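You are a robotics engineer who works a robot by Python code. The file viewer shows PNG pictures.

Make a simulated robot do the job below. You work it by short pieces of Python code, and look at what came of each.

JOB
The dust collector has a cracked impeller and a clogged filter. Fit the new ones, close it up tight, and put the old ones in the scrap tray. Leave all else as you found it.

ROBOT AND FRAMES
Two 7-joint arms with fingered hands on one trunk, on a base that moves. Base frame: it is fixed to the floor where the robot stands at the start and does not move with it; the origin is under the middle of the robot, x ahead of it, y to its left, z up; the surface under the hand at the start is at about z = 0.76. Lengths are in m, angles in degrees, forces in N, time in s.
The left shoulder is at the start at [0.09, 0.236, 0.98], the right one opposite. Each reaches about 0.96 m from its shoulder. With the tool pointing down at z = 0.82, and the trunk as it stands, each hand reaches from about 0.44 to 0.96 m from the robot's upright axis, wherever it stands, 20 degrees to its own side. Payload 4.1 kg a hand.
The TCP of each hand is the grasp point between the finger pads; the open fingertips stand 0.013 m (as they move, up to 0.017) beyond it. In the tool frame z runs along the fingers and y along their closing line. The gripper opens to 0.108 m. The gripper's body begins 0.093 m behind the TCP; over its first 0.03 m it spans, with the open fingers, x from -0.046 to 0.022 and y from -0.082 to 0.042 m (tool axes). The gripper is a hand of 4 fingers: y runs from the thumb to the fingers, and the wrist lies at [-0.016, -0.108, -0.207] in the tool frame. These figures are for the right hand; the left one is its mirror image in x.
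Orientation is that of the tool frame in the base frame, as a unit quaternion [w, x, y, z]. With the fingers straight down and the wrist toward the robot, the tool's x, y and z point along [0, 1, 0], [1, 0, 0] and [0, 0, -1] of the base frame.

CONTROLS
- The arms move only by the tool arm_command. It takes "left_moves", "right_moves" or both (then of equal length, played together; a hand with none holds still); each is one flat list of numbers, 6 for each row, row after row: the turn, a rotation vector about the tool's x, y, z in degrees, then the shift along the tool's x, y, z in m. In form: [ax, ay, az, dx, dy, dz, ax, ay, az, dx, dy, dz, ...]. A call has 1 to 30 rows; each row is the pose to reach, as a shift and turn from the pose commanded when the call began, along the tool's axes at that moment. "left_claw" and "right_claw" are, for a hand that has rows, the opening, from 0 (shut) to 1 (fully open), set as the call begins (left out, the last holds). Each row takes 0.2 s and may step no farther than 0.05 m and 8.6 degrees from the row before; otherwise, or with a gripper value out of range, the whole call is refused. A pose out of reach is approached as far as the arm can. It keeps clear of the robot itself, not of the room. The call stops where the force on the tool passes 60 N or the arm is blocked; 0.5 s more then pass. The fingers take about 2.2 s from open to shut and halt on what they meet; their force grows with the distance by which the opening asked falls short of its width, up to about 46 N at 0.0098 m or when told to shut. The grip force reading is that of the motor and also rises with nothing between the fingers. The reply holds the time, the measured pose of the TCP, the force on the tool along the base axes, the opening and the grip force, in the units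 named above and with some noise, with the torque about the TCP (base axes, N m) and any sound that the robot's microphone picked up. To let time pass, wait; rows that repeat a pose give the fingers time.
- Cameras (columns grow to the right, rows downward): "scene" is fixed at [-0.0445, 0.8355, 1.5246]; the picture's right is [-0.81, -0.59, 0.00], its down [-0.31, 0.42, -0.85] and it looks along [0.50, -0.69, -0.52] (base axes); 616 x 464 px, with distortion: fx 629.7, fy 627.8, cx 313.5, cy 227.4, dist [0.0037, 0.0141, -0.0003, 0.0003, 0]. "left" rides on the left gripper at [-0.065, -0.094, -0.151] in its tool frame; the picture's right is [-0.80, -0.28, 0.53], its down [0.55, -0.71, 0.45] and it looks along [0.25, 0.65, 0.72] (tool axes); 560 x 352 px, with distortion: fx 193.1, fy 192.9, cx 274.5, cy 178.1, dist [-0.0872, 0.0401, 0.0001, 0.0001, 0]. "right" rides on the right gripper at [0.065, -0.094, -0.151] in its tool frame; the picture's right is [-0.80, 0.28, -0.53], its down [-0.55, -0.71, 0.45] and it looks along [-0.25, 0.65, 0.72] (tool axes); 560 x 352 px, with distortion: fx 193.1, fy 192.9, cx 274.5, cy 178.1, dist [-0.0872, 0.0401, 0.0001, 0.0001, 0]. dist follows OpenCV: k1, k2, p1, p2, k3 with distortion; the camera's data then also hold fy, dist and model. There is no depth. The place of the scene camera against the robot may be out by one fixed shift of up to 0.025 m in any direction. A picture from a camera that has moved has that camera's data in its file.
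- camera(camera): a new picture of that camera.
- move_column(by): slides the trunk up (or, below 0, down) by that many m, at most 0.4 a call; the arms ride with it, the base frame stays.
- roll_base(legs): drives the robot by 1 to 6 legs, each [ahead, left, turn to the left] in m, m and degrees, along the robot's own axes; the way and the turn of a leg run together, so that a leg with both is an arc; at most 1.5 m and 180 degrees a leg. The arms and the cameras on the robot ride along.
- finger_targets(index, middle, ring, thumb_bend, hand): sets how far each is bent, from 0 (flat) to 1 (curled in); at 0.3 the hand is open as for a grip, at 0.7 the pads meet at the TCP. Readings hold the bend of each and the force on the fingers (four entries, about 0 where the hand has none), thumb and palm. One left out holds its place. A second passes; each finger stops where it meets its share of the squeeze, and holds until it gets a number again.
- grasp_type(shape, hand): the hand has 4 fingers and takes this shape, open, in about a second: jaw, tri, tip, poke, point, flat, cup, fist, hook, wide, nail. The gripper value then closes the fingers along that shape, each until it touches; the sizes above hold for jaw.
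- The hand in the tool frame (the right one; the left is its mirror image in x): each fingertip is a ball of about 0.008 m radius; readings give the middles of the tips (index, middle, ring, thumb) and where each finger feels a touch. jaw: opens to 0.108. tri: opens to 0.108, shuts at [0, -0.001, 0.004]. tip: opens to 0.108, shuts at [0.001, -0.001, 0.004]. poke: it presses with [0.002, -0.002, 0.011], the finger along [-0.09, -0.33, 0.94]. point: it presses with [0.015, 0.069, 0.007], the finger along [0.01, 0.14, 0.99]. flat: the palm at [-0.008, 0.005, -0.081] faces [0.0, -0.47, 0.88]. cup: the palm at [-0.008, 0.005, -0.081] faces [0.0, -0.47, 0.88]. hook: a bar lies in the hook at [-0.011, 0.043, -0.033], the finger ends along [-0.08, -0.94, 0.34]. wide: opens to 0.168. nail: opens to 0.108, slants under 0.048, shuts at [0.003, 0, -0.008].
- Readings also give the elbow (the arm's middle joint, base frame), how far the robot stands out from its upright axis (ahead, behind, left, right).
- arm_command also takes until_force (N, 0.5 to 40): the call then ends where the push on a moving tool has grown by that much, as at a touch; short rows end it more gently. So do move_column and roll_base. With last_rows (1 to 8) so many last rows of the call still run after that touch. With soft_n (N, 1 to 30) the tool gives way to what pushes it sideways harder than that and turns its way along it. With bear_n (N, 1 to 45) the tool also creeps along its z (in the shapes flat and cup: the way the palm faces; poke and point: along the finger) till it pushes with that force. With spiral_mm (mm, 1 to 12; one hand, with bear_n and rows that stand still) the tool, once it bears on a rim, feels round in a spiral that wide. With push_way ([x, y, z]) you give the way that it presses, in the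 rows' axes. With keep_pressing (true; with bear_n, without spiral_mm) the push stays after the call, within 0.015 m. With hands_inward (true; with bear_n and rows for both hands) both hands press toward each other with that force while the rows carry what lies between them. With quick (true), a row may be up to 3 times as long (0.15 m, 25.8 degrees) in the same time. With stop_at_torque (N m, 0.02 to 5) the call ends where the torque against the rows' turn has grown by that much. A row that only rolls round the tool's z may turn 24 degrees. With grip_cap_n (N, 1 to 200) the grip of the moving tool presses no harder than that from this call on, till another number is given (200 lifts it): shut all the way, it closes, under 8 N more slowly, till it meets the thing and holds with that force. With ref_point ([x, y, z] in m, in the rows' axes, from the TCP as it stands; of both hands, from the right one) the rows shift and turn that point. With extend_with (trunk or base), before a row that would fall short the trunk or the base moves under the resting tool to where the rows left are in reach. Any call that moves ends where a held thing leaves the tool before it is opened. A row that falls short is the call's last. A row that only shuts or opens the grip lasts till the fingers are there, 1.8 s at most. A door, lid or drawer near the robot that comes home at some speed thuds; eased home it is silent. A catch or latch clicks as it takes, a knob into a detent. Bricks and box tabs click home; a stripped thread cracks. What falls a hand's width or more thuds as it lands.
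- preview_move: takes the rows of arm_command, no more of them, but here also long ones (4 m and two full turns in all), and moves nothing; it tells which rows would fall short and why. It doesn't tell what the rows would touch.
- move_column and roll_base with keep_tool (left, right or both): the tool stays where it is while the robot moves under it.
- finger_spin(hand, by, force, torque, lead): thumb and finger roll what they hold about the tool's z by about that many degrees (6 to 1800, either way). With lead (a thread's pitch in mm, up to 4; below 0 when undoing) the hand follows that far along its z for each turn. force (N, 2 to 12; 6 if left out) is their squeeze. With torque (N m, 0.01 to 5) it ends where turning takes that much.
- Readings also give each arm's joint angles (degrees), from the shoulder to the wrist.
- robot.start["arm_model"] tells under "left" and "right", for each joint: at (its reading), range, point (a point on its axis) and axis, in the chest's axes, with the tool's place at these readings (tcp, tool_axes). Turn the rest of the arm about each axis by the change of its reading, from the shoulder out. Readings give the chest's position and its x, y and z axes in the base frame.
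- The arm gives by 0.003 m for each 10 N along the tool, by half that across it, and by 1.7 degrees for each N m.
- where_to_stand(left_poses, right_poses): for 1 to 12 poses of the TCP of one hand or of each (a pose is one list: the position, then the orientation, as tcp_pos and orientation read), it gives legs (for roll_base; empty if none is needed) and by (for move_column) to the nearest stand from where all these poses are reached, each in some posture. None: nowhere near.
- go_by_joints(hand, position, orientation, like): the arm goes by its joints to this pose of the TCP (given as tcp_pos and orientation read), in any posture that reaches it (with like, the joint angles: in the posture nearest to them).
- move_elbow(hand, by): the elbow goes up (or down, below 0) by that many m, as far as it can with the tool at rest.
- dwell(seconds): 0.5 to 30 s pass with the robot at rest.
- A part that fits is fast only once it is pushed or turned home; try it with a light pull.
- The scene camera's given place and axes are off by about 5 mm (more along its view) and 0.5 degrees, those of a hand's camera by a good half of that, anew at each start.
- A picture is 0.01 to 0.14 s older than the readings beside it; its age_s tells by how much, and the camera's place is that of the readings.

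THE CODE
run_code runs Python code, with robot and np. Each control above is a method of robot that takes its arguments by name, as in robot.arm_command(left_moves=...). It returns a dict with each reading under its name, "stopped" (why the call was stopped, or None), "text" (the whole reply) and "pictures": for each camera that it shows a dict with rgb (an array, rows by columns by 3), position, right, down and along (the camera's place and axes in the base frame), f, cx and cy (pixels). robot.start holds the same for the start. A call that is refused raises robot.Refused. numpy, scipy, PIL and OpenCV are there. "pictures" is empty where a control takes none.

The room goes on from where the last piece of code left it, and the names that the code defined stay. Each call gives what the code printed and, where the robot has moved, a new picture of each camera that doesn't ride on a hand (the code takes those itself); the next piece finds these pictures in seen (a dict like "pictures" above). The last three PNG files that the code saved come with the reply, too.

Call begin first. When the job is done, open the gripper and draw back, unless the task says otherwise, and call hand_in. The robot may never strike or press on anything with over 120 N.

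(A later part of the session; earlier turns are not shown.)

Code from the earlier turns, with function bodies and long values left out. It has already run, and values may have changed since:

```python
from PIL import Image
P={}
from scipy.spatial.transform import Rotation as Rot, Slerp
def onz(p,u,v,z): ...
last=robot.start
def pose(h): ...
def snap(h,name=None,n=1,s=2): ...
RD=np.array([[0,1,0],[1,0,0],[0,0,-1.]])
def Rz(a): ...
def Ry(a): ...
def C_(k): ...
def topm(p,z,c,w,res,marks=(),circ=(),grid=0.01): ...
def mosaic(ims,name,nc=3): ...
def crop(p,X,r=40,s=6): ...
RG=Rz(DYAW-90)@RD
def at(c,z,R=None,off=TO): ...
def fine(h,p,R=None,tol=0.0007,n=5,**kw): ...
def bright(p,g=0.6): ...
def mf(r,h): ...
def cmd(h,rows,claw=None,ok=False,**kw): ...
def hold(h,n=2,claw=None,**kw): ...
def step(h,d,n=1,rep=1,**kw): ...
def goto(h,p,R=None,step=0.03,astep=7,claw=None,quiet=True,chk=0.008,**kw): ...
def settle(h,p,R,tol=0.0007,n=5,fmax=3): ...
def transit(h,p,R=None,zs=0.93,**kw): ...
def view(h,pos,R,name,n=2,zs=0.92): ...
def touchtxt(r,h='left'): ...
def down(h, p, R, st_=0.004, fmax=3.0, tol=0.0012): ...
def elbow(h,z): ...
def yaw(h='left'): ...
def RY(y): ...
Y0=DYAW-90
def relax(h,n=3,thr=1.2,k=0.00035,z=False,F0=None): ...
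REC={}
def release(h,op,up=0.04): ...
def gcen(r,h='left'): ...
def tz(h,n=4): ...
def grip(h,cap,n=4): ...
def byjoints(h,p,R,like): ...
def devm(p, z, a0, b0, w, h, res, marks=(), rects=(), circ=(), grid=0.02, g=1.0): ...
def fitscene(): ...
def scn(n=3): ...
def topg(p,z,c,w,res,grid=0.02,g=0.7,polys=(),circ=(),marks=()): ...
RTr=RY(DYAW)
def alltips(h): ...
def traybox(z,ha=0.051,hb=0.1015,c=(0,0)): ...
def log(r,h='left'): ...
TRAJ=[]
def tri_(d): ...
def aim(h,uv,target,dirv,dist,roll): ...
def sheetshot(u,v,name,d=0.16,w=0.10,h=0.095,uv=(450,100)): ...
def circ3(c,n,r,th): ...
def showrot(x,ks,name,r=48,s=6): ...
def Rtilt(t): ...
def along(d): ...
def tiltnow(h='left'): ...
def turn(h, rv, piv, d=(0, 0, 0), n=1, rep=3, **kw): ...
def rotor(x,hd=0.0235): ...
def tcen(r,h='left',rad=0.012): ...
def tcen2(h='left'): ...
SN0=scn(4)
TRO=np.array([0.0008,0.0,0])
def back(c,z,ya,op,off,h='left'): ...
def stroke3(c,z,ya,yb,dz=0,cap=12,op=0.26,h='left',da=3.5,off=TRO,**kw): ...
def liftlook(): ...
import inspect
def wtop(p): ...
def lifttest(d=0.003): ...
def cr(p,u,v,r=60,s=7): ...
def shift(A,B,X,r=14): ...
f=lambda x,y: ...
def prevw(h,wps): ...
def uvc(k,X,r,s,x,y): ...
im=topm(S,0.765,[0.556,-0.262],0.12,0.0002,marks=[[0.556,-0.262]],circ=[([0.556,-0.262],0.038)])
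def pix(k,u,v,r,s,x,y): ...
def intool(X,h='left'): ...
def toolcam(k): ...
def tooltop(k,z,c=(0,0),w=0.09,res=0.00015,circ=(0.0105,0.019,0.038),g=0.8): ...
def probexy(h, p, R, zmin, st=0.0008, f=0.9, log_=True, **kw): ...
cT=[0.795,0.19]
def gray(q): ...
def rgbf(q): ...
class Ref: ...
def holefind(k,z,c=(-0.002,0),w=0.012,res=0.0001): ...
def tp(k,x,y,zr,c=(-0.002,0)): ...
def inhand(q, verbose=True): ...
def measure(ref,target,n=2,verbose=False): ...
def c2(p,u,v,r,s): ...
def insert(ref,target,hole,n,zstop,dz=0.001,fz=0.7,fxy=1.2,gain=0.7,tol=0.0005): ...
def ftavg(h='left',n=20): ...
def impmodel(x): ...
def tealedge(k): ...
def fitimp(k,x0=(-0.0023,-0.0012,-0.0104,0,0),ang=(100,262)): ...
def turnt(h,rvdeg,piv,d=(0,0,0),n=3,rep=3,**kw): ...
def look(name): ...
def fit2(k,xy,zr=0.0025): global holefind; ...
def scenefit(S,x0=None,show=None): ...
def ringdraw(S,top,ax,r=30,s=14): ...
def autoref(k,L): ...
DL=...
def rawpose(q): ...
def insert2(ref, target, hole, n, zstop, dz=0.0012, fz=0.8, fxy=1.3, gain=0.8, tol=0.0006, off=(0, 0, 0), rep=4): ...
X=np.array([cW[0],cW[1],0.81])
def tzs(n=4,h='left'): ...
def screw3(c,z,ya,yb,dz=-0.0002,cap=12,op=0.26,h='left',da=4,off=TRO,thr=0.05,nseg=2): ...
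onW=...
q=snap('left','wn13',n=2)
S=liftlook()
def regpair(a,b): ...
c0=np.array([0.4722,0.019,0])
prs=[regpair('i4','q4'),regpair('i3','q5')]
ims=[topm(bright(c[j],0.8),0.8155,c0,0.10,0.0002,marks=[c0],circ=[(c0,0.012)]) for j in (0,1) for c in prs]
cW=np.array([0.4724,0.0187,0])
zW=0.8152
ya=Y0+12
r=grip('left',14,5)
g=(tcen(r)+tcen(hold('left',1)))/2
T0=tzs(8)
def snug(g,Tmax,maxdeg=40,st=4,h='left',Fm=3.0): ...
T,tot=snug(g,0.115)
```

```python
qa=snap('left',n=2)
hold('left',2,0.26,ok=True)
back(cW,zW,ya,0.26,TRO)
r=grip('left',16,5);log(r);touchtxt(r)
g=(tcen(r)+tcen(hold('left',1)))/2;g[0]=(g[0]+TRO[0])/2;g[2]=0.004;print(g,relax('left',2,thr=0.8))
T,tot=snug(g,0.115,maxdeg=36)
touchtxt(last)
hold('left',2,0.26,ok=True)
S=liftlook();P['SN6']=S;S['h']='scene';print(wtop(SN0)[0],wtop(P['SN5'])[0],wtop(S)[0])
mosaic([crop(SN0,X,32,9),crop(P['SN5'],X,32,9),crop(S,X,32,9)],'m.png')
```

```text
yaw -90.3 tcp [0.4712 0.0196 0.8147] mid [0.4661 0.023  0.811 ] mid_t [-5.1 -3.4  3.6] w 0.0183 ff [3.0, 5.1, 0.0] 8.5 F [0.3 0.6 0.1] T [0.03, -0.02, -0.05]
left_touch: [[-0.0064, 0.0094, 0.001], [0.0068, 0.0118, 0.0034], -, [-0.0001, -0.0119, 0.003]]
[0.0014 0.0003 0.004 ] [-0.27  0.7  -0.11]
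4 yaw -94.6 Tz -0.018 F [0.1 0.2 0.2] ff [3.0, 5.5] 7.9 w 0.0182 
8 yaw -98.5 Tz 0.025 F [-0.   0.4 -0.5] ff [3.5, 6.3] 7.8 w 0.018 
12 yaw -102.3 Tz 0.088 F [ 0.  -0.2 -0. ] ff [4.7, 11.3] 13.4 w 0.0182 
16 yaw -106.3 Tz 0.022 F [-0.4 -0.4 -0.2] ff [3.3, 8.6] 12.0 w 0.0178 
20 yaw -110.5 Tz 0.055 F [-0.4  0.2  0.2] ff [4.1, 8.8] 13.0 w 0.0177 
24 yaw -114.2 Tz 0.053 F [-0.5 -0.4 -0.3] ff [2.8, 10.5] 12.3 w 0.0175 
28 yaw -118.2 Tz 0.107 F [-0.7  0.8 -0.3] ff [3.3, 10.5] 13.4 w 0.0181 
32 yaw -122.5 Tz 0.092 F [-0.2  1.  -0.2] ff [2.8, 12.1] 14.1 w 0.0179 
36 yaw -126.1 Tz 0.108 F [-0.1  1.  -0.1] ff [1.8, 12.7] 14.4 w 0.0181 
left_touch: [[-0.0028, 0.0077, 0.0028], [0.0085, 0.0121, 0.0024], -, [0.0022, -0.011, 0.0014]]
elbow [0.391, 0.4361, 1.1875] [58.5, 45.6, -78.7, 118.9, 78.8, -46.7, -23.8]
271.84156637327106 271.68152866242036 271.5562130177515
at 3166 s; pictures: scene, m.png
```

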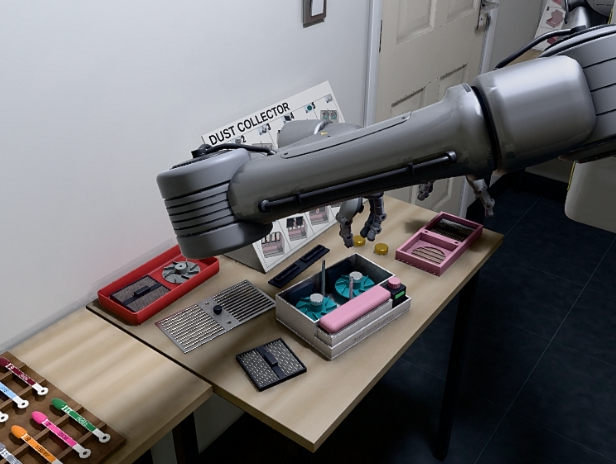

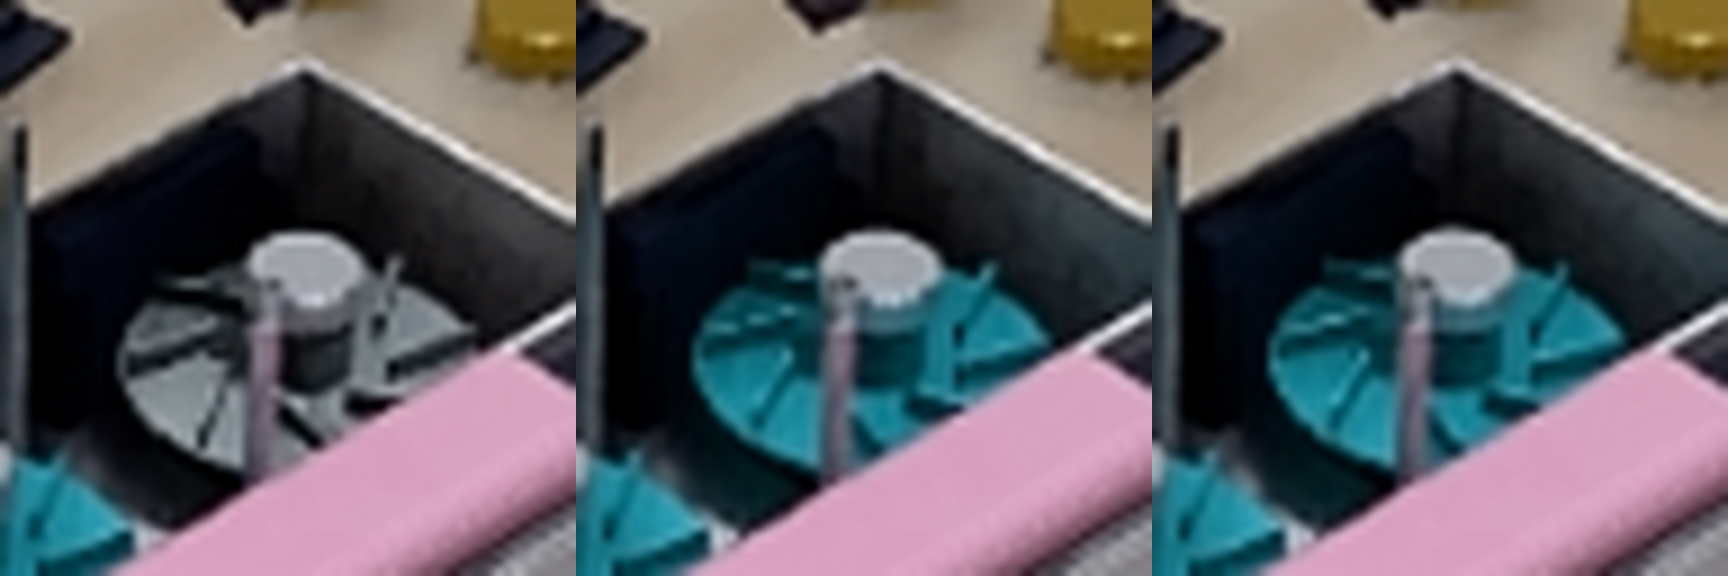

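```python
print(REC['tray_seated']);print(np.round(np.array([t if len(t)==3 else t[0] for t in TRAJ]),4) if 'TRAJ' in globals() else None)
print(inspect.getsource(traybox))
print({k:(P[k].get('h'),P[k].get('tool',[None])[0]) for k in ('r0','r1','r2','l0','l1','l2')})
q=snap('right','r4',n=4);q['tool']=pose('right');q['h']='right'
im=[Image.fromarray(bright(P[k],0.8)['rgb']).resize((980,616),Image.LANCZOS) for k in ('r1','r4','l1','l2')]
mosaic(im,'m.png',2)
cT=np.array([0.422,-0.25,0])
mosaic([topm(bright(c,0.8),0.7855,cT,0.26,0.0004,marks=[cT]) for c in (C_('q4'),C_('q5'),P['SN6'])],'m2.png')
```

```text
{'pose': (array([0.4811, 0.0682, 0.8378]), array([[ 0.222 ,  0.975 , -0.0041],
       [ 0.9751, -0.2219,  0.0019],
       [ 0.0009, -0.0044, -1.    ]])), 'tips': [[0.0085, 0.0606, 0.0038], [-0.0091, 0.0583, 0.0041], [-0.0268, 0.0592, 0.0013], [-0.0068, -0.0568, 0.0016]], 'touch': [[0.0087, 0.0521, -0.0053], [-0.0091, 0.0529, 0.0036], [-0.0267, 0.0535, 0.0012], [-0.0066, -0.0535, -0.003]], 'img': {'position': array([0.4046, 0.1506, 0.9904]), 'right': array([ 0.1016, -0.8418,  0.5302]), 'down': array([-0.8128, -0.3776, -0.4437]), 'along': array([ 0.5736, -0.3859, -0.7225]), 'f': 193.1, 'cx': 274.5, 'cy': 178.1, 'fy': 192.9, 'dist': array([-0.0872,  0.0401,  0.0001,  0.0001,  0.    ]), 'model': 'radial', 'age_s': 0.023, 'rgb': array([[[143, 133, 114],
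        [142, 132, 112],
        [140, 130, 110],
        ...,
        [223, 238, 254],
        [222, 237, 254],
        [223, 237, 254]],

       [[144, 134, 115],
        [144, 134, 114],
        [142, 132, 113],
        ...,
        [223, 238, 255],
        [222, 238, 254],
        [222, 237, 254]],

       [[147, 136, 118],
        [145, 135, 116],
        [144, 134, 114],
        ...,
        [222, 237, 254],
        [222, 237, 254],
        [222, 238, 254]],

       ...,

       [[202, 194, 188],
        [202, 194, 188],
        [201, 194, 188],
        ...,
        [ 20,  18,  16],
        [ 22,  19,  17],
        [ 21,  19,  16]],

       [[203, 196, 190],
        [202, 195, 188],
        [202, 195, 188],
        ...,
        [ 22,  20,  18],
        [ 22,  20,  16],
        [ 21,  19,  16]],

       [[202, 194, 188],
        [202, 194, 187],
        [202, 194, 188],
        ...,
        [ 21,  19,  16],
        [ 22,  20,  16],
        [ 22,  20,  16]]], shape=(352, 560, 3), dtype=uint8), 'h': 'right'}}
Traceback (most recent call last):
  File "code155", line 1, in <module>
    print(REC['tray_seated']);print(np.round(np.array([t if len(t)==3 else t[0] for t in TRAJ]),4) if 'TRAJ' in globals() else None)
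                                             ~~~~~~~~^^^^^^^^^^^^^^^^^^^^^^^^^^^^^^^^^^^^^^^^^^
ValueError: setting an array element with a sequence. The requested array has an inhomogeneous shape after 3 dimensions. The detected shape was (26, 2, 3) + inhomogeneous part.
at 3166 s; pictures: none, as the robot has not moved
```

```python
for t in TRAJ[::2]: print(np.round(t[0],4))
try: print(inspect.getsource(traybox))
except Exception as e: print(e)
print({k:(P[k].get('h'),P[k].get('tool',[None])[0]) for k in ('r0','r1','r2','l0','l1','l2')})
q=snap('right','r4',n=4);q['tool']=pose('right');q['h']='right'
im=[Image.fromarray(bright(P[k],0.8)['rgb']).resize((980,616),Image.LANCZOS) for k in ('r1','r4','l1','l2')]
mosaic(im,'m.png',2)
cT=np.array([0.422,-0.25,0])
mosaic([topm(bright(c,0.8),0.7855,cT,0.26,0.0004,marks=[cT]) for c in (C_('q4'),C_('q5'),P['SN6'])],'m2.png')
```

```text
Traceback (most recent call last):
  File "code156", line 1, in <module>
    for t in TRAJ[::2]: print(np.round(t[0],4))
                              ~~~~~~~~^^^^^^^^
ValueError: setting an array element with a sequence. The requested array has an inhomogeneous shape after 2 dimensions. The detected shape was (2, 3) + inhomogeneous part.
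at 3166 s; pictures: none, as the robot has not moved
```

```python
for t in TRAJ[::2]: print(np.round(t[0][0],4),np.round(t[1],1))
print({k:(P[k].get('h'),P[k].get('tool',[None])[0]) for k in ('r0','r1','r2','l0','l1','l2')})
q=snap('right','r4',n=4);q['tool']=pose('right');q['h']='right'
im=[Image.fromarray(bright(P[k],0.8)['rgb']).resize((980,616),Image.LANCZOS) for k in ('r1','r4','l1','l2')]
mosaic(im,'m.png',2)
cT=np.array([0.422,-0.25,0])
mosaic([topm(bright(c,0.8),0.7855,cT,0.26,0.0004,marks=[cT]) for c in (C_('q4'),C_('q5'),P['SN6'])],'m2.png')
```

```text
[0.4825 0.0679 0.839 ] [ 0.4 -0.4  2.7]
[0.482  0.0675 0.8409] [-0.  -0.8 -1. ]
[0.4825 0.068  0.8432] [ 0.  -0.1 -1.4]
[0.4811 0.0672 0.8478] [ 0.1  0.  -1.3]
[0.4822 0.0686 0.8503] [-0.3 -0.9 -1.3]
[0.4819 0.0665 0.8553] [-0.2 -0.3 -1.5]
[0.4817 0.0675 0.8592] [ 0.1 -0.4 -1.2]
[0.4825 0.0682 0.8635] [ 0.4  0.2 -1.5]
[0.4809 0.0666 0.8675] [ 0.   0.3 -1.2]
[0.4818 0.0684 0.8709] [-0.1 -0.  -1.3]
[0.481  0.0668 0.8763] [ 0.3  0.4 -0.8]
[0.4808 0.0661 0.8788] [ 0.1  0.  -1.3]
[0.4812 0.0671 0.883 ] [ 0.  -0.1 -1.2]
{'r0': ('right', None), 'r1': ('right', None), 'r2': ('right', None), 'l0': (None, None), 'l1': (None, None), 'l2': (None, None)}
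at 3166 s; pictures: r4.png, m.png, m2.png
```

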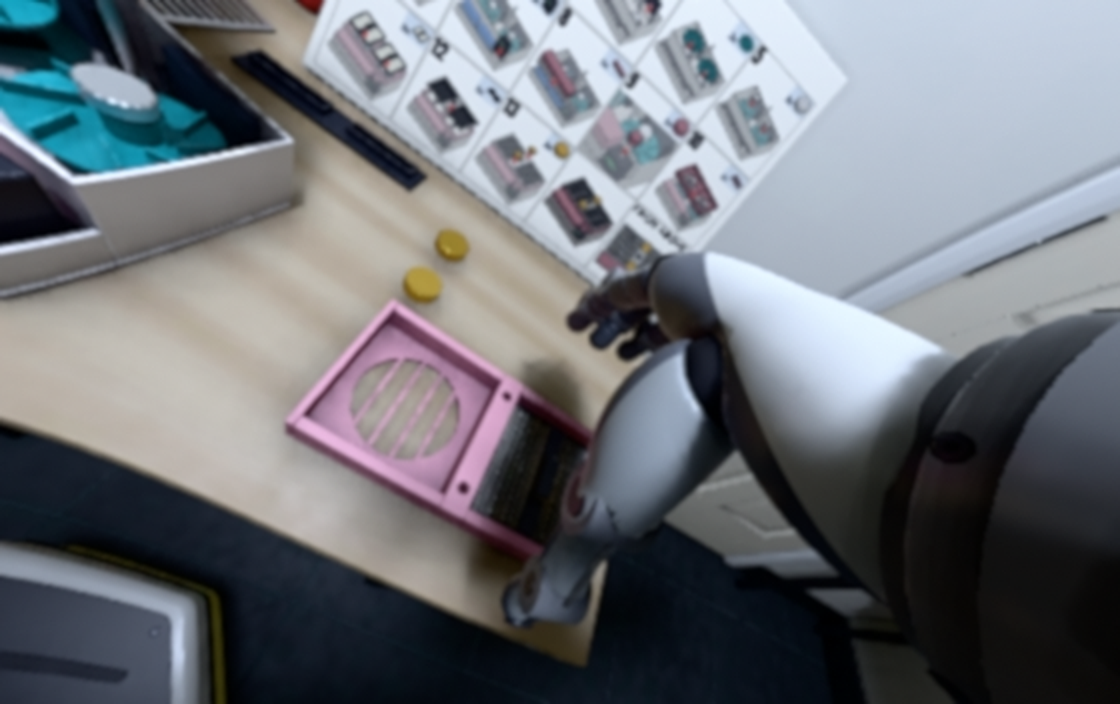

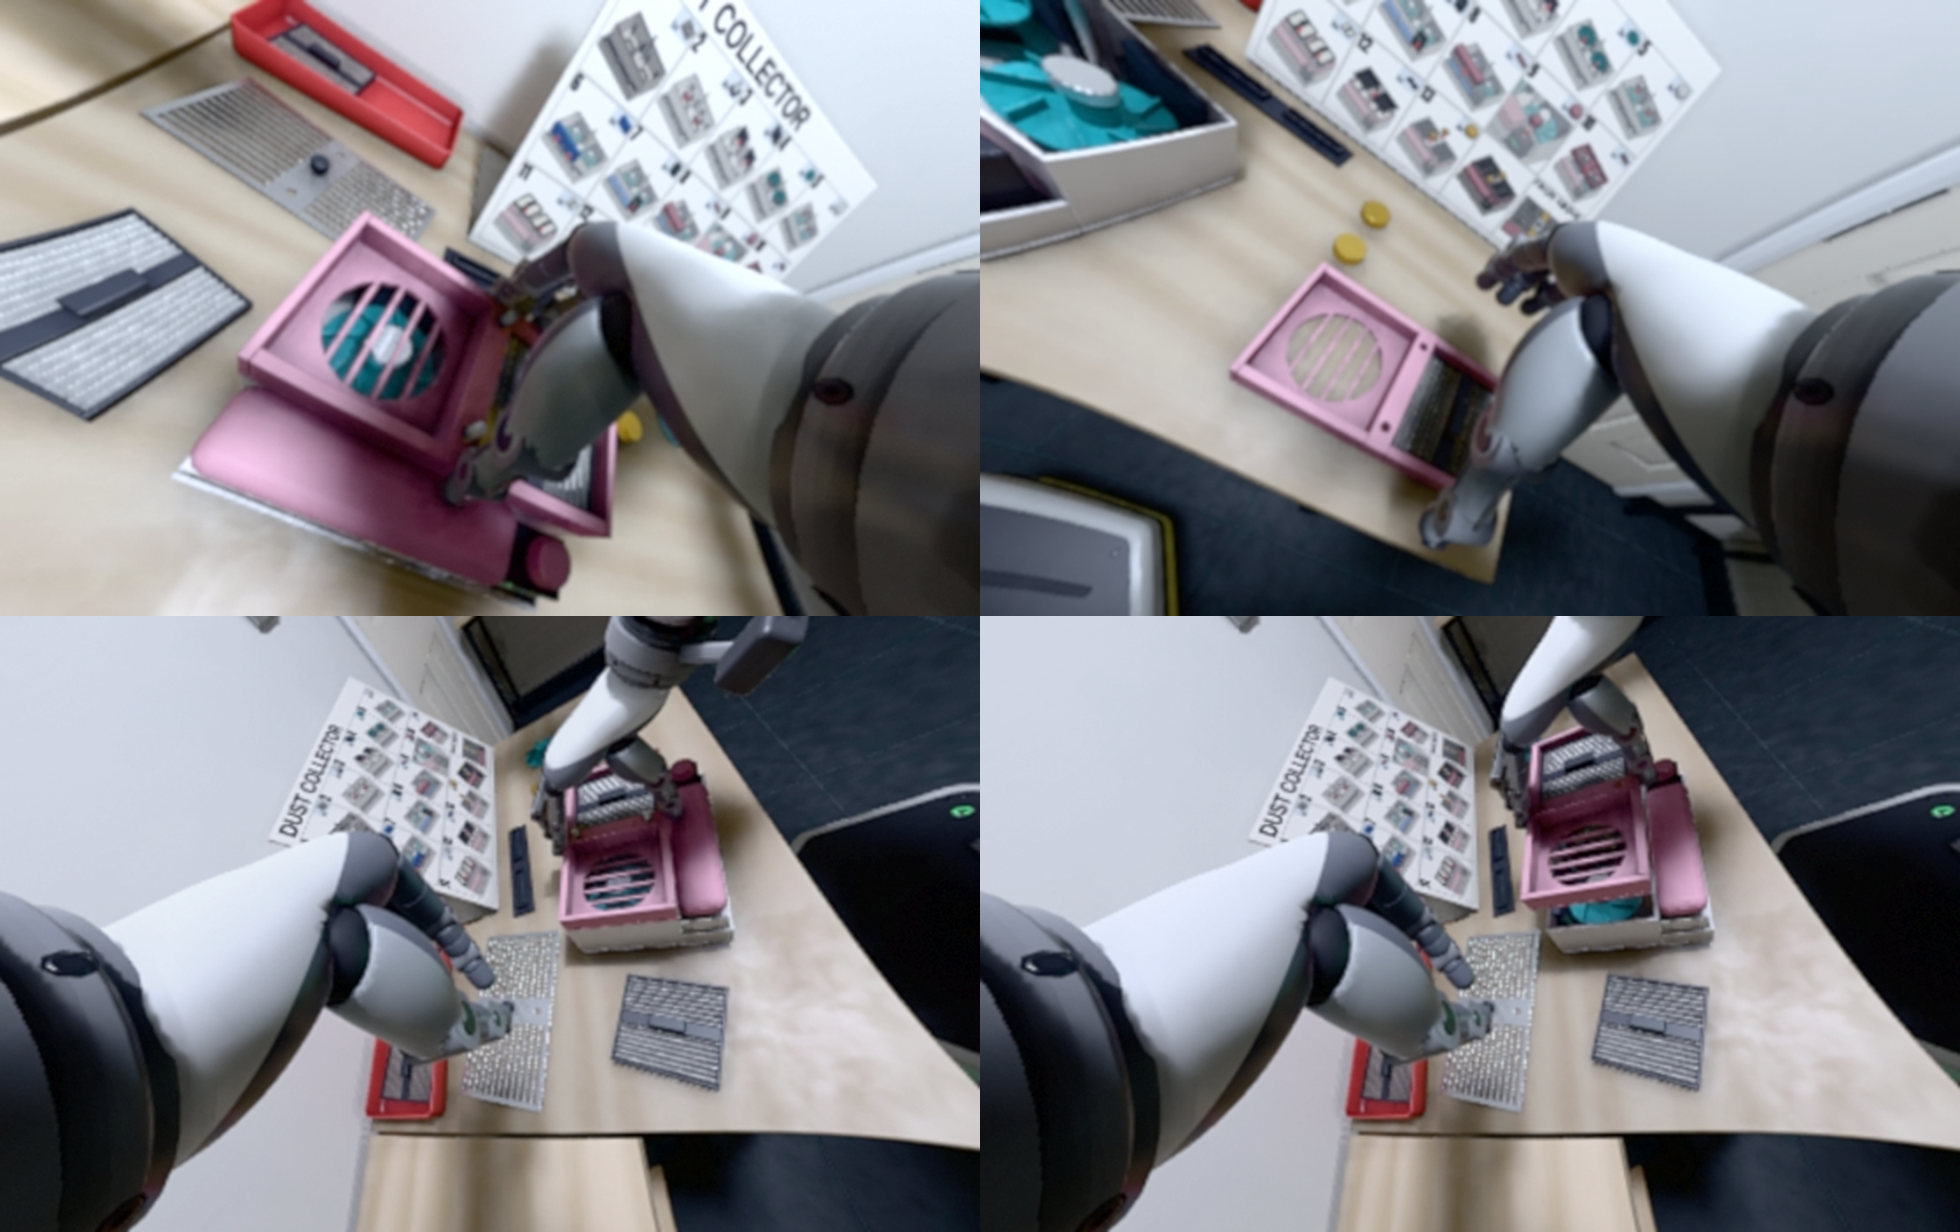

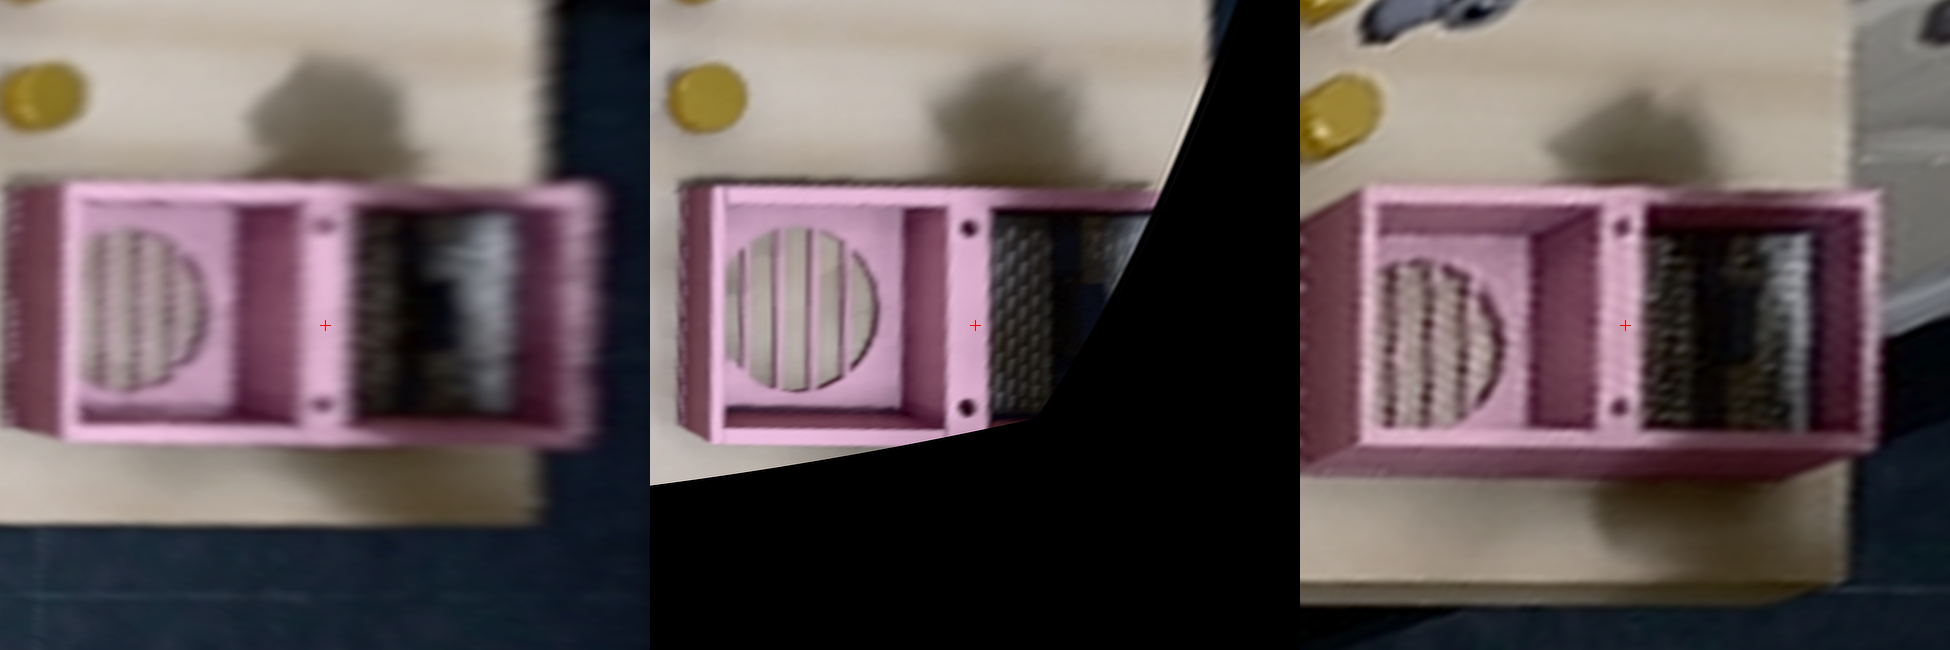

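```python
goto('left',[0.56,0.22,0.95],Rz(-75)@RD,step=0.03)
elbow('left',1.15)
cT=np.array([0.4256,-0.248,0]);RTt=RY(-0.8)
goto('right',[cT[0],cT[1],0.82],RTt,step=0.015,claw=0.74)
fine('right',[cT[0],cT[1],0.803],RTt,tol=0.001)
print(last['right_fingertips'],last['right_grip_width'])
ok=down('right',[cT[0],cT[1],0.7795],RTt,st_=0.004,fmax=2.0);print(ok,pose('right')[0],last['right_finger forces'])
q=snap('right','r5',n=4);q['tool']=pose('right');q['h']='right'
def cmpr(a,b,box=(120,100,380,320),s=4):
    A=Image.fromarray(bright(P[a],0.8)['rgb']).crop(box);B=Image.fromarray(bright(P[b],0.8)['rgb']).crop(box)
    A=A.resize((A.width*s,A.height*s),Image.LANCZOS);B=B.resize(A.size,Image.LANCZOS);return A,B
A,B=cmpr('r1','r5',s=3)
mosaic([A,B,Image.blend(A,B,0.5)],'m.png',2)
```

```text
elbow [0.2682, 0.5362, 1.1538] [34.3, 58.7, -40.5, 115.6, 82.1, -62.0, -25.5]
right at [ 0.4259 -0.2484  0.8033] err mm [ 0.3 -0.4  0.3] F [-0.1, -0.1, 0.0] elbow [0.3092, -0.5354, 1.2104]
[[0.0091, 0.07, -0.0012], [-0.0094, 0.0702, 0.0008], [-0.0273, 0.0704, -0.0057], [-0.0076, -0.0688, -0.003]] 0.1235
True [ 0.4257 -0.2486  0.7805] [0.0, 0.0, 0.0, 0.0, 0.0, 0.1]
at 3179 s; pictures: scene, r5.png, m.png
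```

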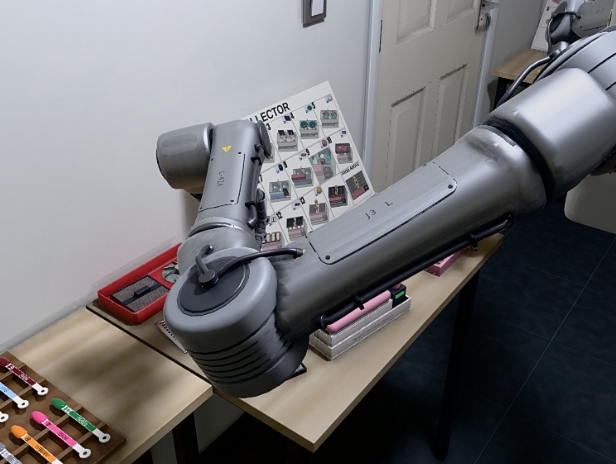

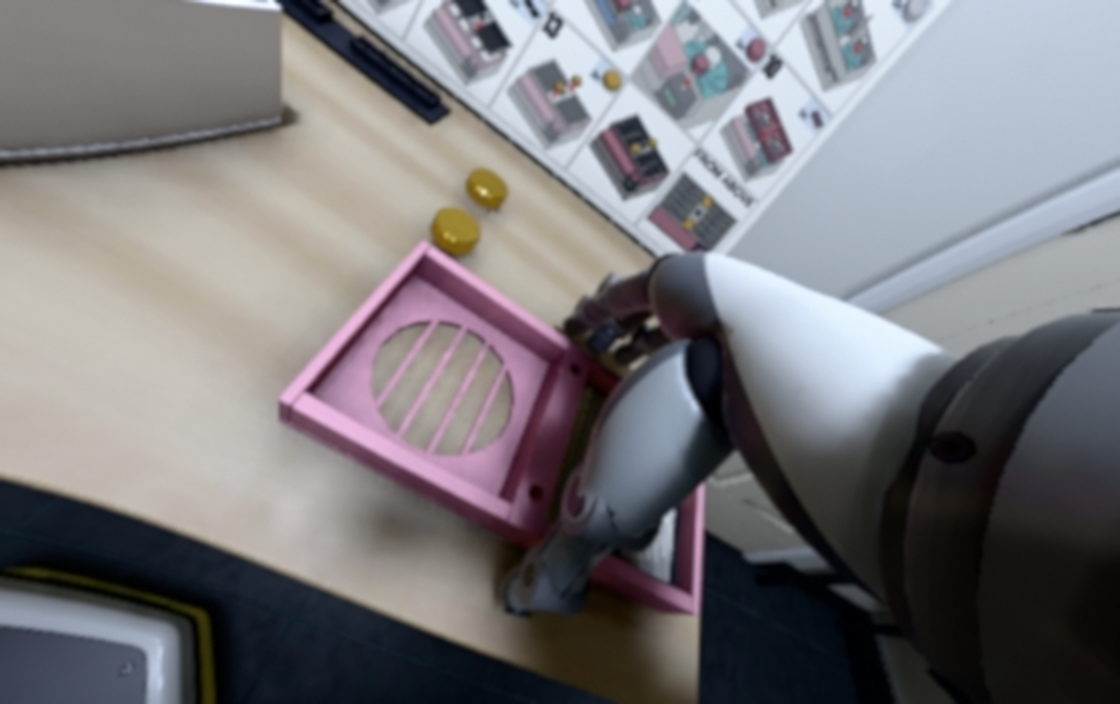

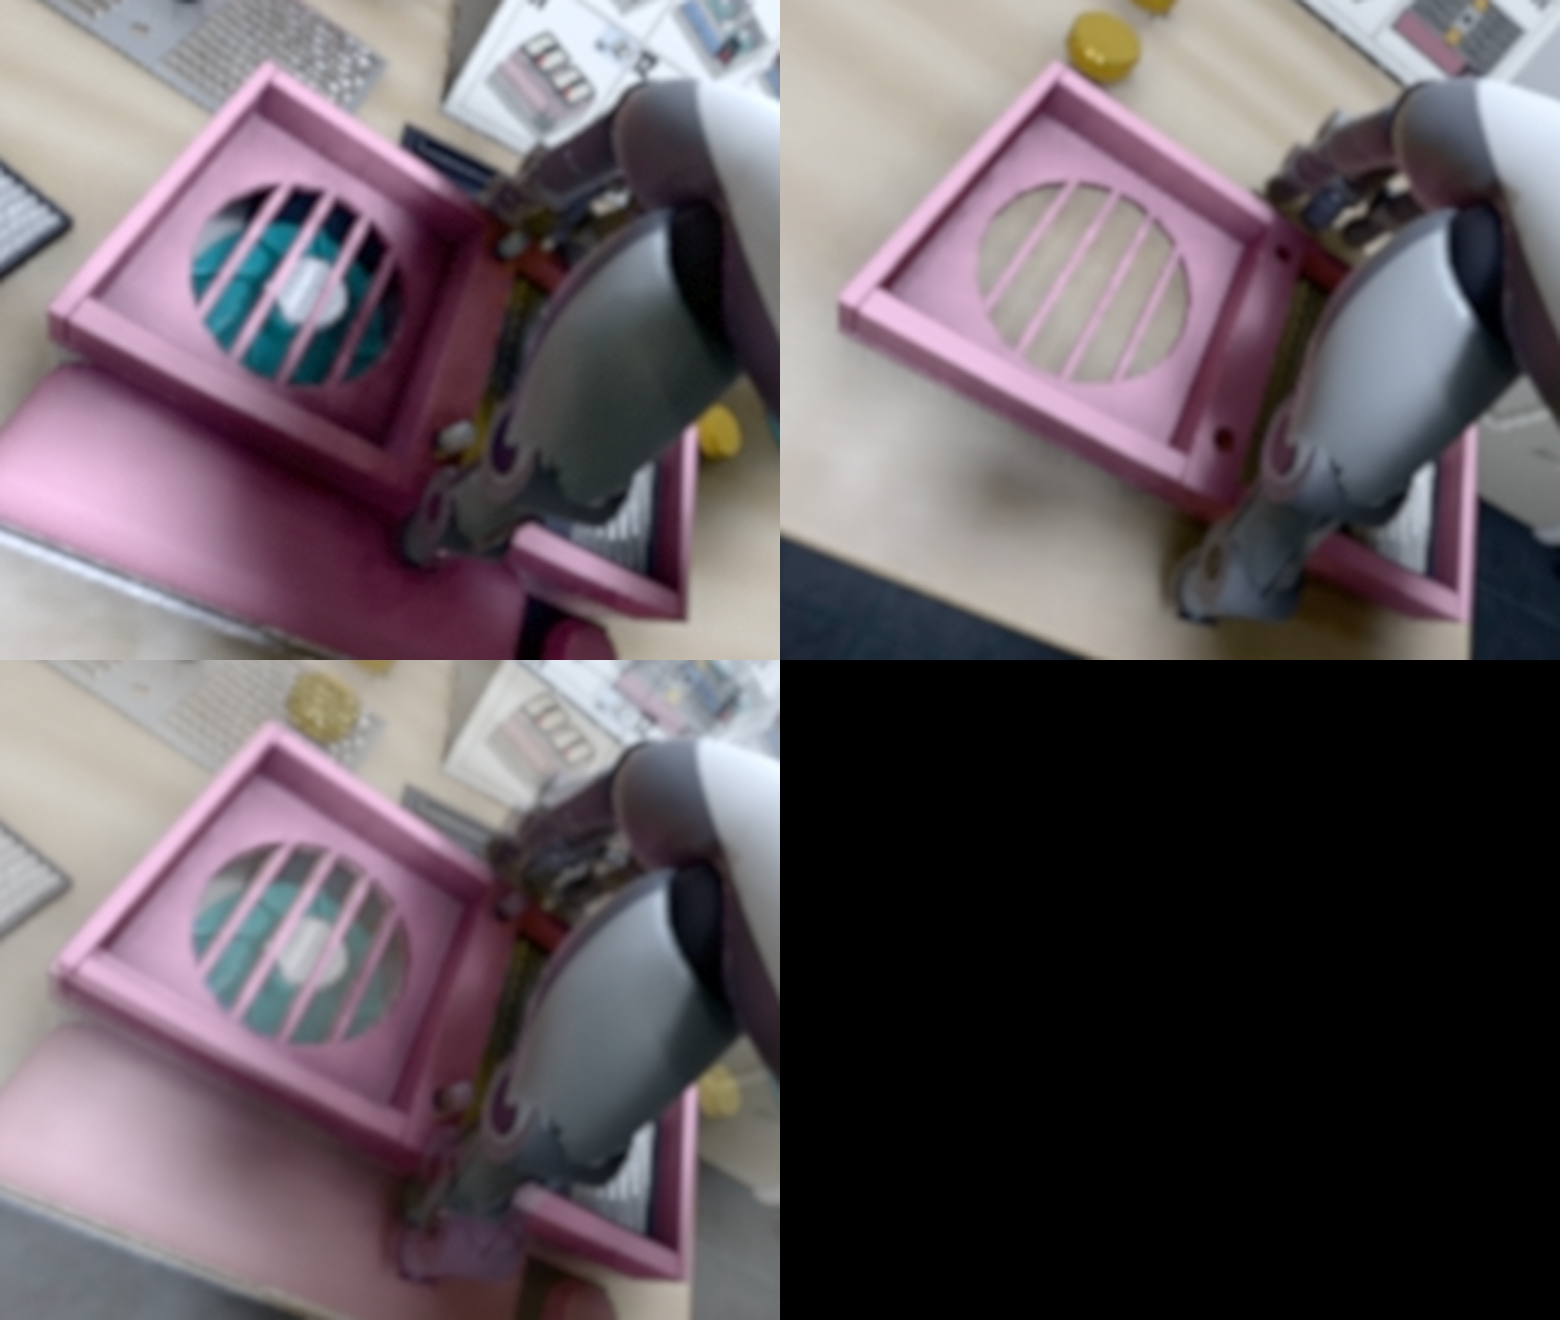

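```python
acc={n:[] for n in ('position','right','down','along')}
for k in ('r4','r5'):
    q=P[k];p,R=q['tool'];acc['position'].append(R.T@(np.array(q['position'])-p))
    for n in ('right','down','along'): acc[n].append(R.T@np.array(q[n]))
CAMR={n:np.mean(v,0) for n,v in acc.items()};print(CAMR,np.std(acc['position'],0))
CAMR['position']=np.array([0.065,-0.094,-0.151])
class RefR(Ref):
    def __init__(s,k,pts,pose_=None):
        s.k=k;s.p,s.R=pose_ if pose_ is not None else P[k]['tool'];s.pts=[];c=s.cam(P[k],s.p,s.R)
        for u2,v2,z,r in pts: s.pts.append((onz(c,(u2-0.5)/2,(v2-0.5)/2,z),r))
    def cam(s,q,p,R):
        c=dict(q);c['position']=p+R@CAMR['position']
        for n in ('right','down','along'): c[n]=R@CAMR[n]
        return c
def rawposeR(q):
    Rc_=np.stack([q['right'],q['down'],q['along']],1);Rt=np.stack([CAMR['right'],CAMR['down'],CAMR['along']],1)
    R=Rot.from_matrix(Rc_@np.linalg.inv(Rt)).as_matrix();return np.array(q['position'])-R@CAMR['position'],R
for k in ('r1','r2'): P[k]['tool']=rawposeR(P[k]);print(k,P[k]['tool'][0],np.degrees(Rot.from_matrix(RTr.T@P[k]['tool'][1]).as_rotvec()))
r=cmd('right',[[0,0,0,-0.001,0,0.0008]]*3)
r=hold('right',8,0.0,grip_cap_n=10,ok=True);log(r,'right')
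r=grip('right',16,4);log(r,'right');print(r['right_touch'],r['right_fingertips'])
q=snap('right','r6',n=4);q['tool']=pose('right');q['h']='right'
for i in range(4):
    r=step('right',[0,0,0.003],2,1,ok=True);log(r,'right')
print(r['right_touch'])
q=snap('right','r7',n=4);q['tool']=pose('right');q['h']='right'
A,B=cmpr('r6','r7',s=3);A2,B2=cmpr('r1','r2',s=3)
mosaic([A,B,A2,B2],'m.png',2)
```

```text
{'position': array([ 0.065 , -0.0946, -0.1507]), 'right': array([-0.7973,  0.2826, -0.5333]), 'down': array([-0.5494, -0.7057,  0.4474]), 'along': array([-0.2499,  0.6497,  0.7179])} [0.001  0.0004 0.0005]
r1 [0.4809 0.0668 0.8387] [0.3732 0.0903 0.1068]
r2 [0.4808 0.0665 0.885 ] [0.0575 0.0916 0.0692]
yaw -1.0 tcp [ 0.4266 -0.2493  0.7796] mid [ 0.4266 -0.248   0.7768] mid_t [ 1.2 -0.   2.8] w 0.1018 ff [6.3, 2.8, 1.7] 11.0 F [0.  0.2 0.2] T [0.01, 0.09, -0.03]
yaw -1.0 tcp [ 0.4252 -0.2487  0.7794] mid [ 0.426  -0.2475  0.7763] mid_t [1.2 0.8 3.1] w 0.1018 ff [9.4, 4.7, 2.3] 17.0 F [-0.5 -0.   1.5] T [-0.01, 0.03, -0.04]
[[0.0087, 0.0513, -0.0054], [-0.0104, 0.0526, 0.0046], [-0.028, 0.0533, 0.0007], [-0.0055, -0.0523, -0.0054]] [[0.0092, 0.0592, 0.0035], [-0.0102, 0.0577, 0.0049], [-0.0282, 0.0582, 0.0009], [-0.0067, -0.0576, 0.0027]]
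yaw -1.0 tcp [ 0.4267 -0.25    0.7809] mid [ 0.4275 -0.2488  0.7778] mid_t [1.2 0.8 3.1] w 0.1017 ff [9.3, 4.7, 2.3] 16.0 F [-0.1  0.  -1.1] T [0.0, 0.03, 0.01]
yaw -1.0 tcp [ 0.4264 -0.2485  0.7835] mid [ 0.4272 -0.2473  0.7804] mid_t [1.2 0.8 3.1] w 0.1018 ff [9.4, 4.6, 1.8] 15.8 F [-0.2  0.6 -1.8] T [0.0, 0.01, 0.0]
yaw -1.0 tcp [ 0.4258 -0.2499  0.7877] mid [ 0.4266 -0.2487  0.7846] mid_t [1.2 0.8 3.1] w 0.1018 ff [9.5, 4.7, 1.8] 15.7 F [ 0.2  0.3 -1.2] T [0.02, -0.01, -0.01]
yaw -1.0 tcp [ 0.4266 -0.2486  0.7903] mid [ 0.4274 -0.2474  0.7872] mid_t [1.2 0.8 3.1] w 0.1018 ff [9.5, 4.7, 1.8] 15.7 F [ 0.2 -0.2 -1. ] T [-0.01, 0.02, -0.02]
[[0.0091, 0.0518, -0.0036], [-0.009, 0.0531, 0.0047], [-0.0268, 0.0525, 0.0011], [-0.0062, -0.0515, -0.0038]]
at 3188 s; pictures: scene, r6.png, r7.png, m.png
```

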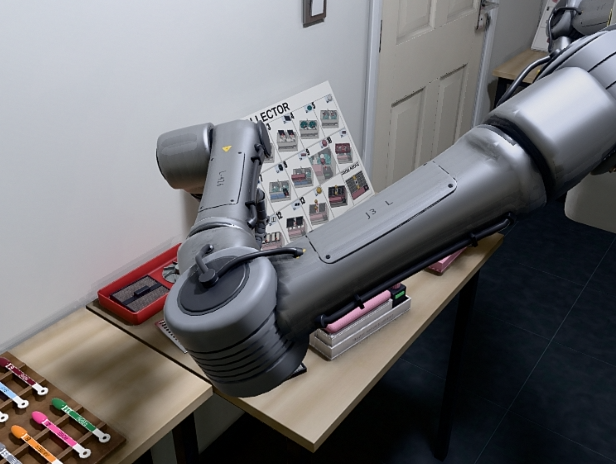

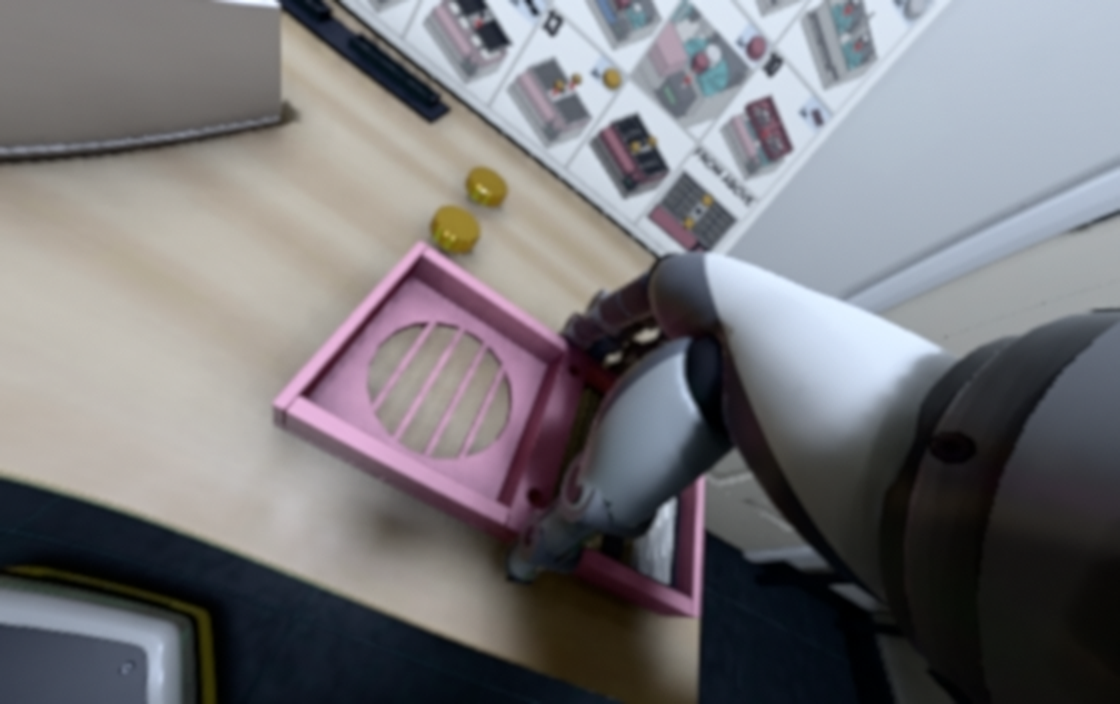

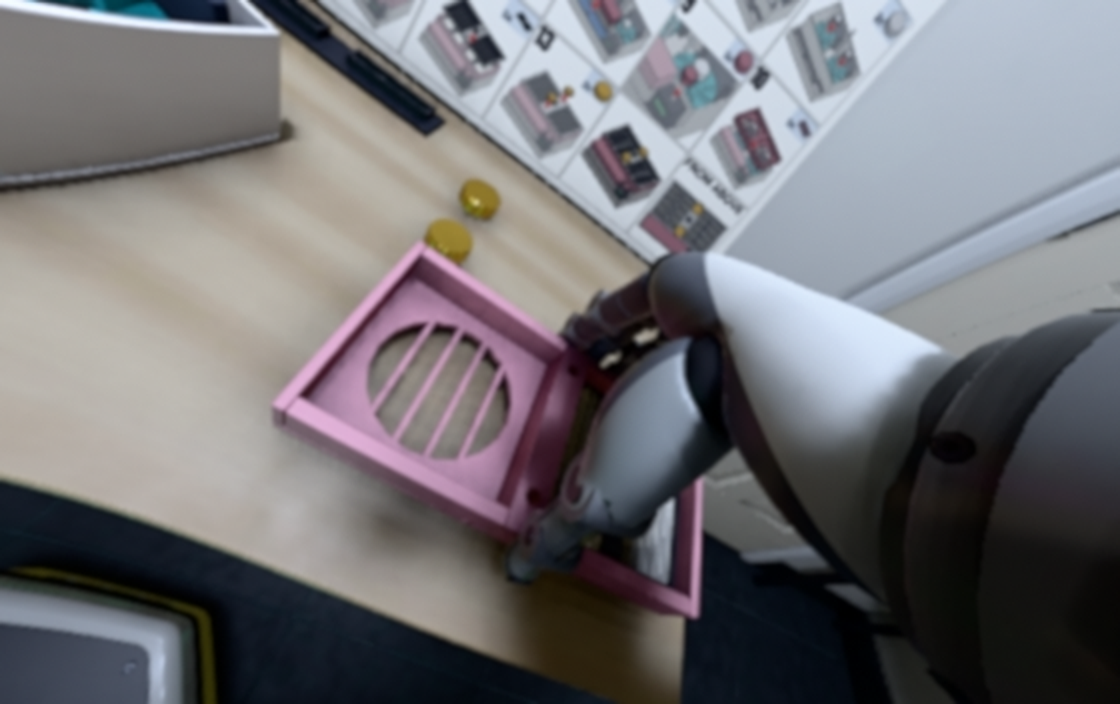

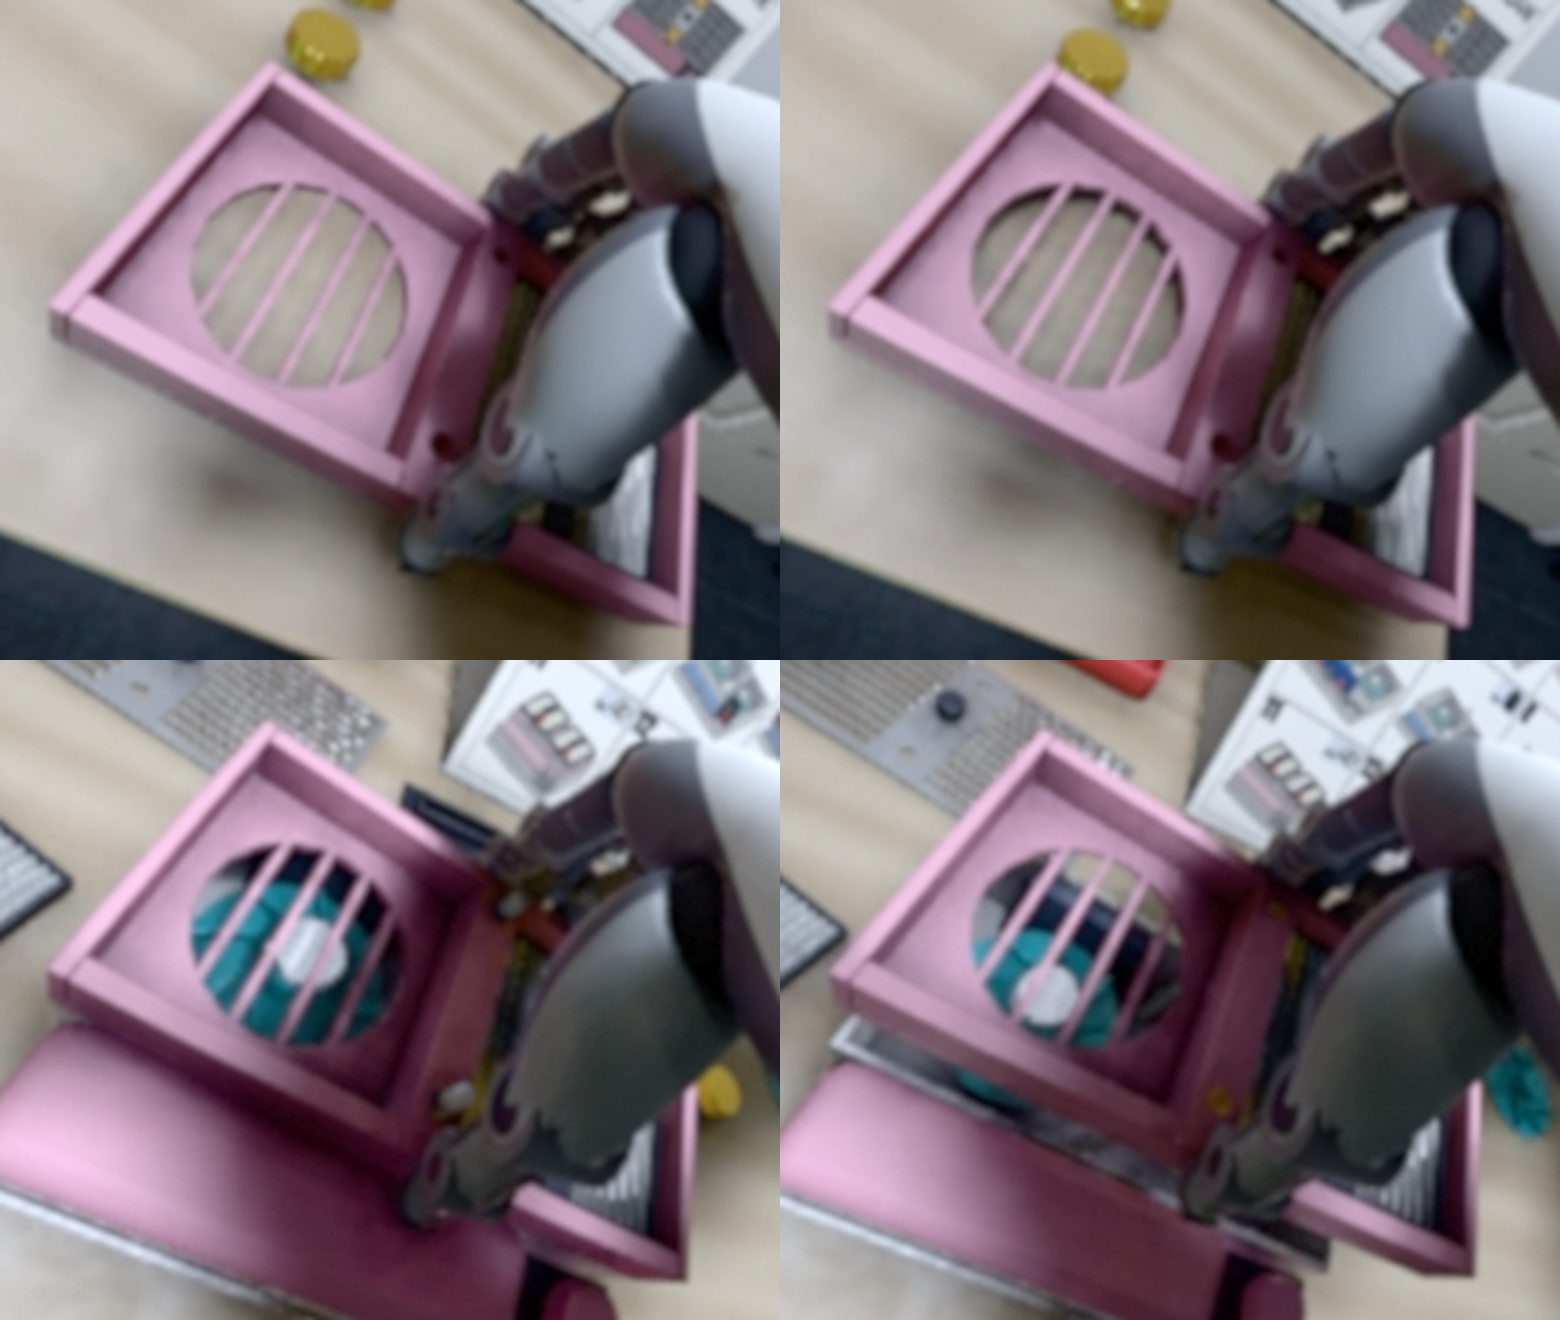

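```python
goto('left',[0.56,0.27,0.97],Rz(-70)@RD);elbow('left',1.2)
goto('right',[0.426,-0.249,0.91],RTt,step=0.012)
goto('right',[0.455,-0.09,0.915],RY(-7),step=0.018)
elbow('right',1.16)
goto('right',[0.4814,0.0675,0.915],RTr,step=0.018);print(last['right_joint angles'],last['right_elbow'])
goto('right',[0.4814,0.0675,0.886],RTr,step=0.007);log(last,'right')
q=snap('right','r8',n=5);q['tool']=pose('right');q['h']='right'
ql=snap('left','l3',n=3);ql['tool']=pose('left');ql['h']='left'
RH=RefR('r2',[(282,455,0.820,0.010),(222,550,0.80,0.010),(238,530,0.822,0.012),(600,602,0.820,0.008),(570,630,0.838,0.014),(555,672,0.80,0.008),(275,383,0.772,0.014),(135,490,0.772,0.014),(170,295,0.772,0.014),(353,232,0.785,0.014),(515,302,0.761,0.014)])
pp,RR=RH.fit(q,*pose('right'),verbose=True,res=0.0004,sr=0.006);print(pp,P['r2']['tool'][0],np.degrees(Rot.from_matrix(RTr.T@RR).as_rotvec()))
A,B=cmpr('r2','r8',box=(90,100,380,345),s=3);A2,B2=cmpr('l2','l3',box=(270,30,470,210),s=4)
mosaic([A,B,A2,B2],'m.png',2)
```

```text
elbow [0.2431, 0.5619, 1.1786] [31.1, 65.2, -35.9, 116.9, 85.8, -60.4, -25.0]
elbow [0.39, -0.4294, 1.1625] [57.7, 43.1, -98.3, 137.2, 15.0, -98.8, 118.8]
[61.5, 17.7, -91.0, 117.3, 25.8, -107.4, 122.9] [0.4263, -0.265, 1.1283]
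yaw -13.1 tcp [0.4806 0.0666 0.8852] mid [0.4808 0.0675 0.882 ] mid_t [0.9 0.  3.2] w 0.1019 ff [9.4, 4.5, 2.3] 16.0 F [-0.5 -0.   1.5] T [0.03, 0.01, 0.02]
  n 11 of 11 res px [0.27 0.28 0.09 0.82 0.85 0.56 0.2  0.37 0.11 0.25 0.13] ncc [0.98, 0.99, 0.99, 0.88, 0.97, 0.98, 0.99, 0.99, 0.99, 0.99, 0.98] dp [-0.8  0.2 -0.6] dr [ 0.2  -0.32 -0.2 ]
[0.4798 0.0668 0.8846] [0.4808 0.0665 0.885 ] [-0.2832  0.1063  0.5434]
at 3200 s; pictures: scene, r8.png, l3.png, m.png
```

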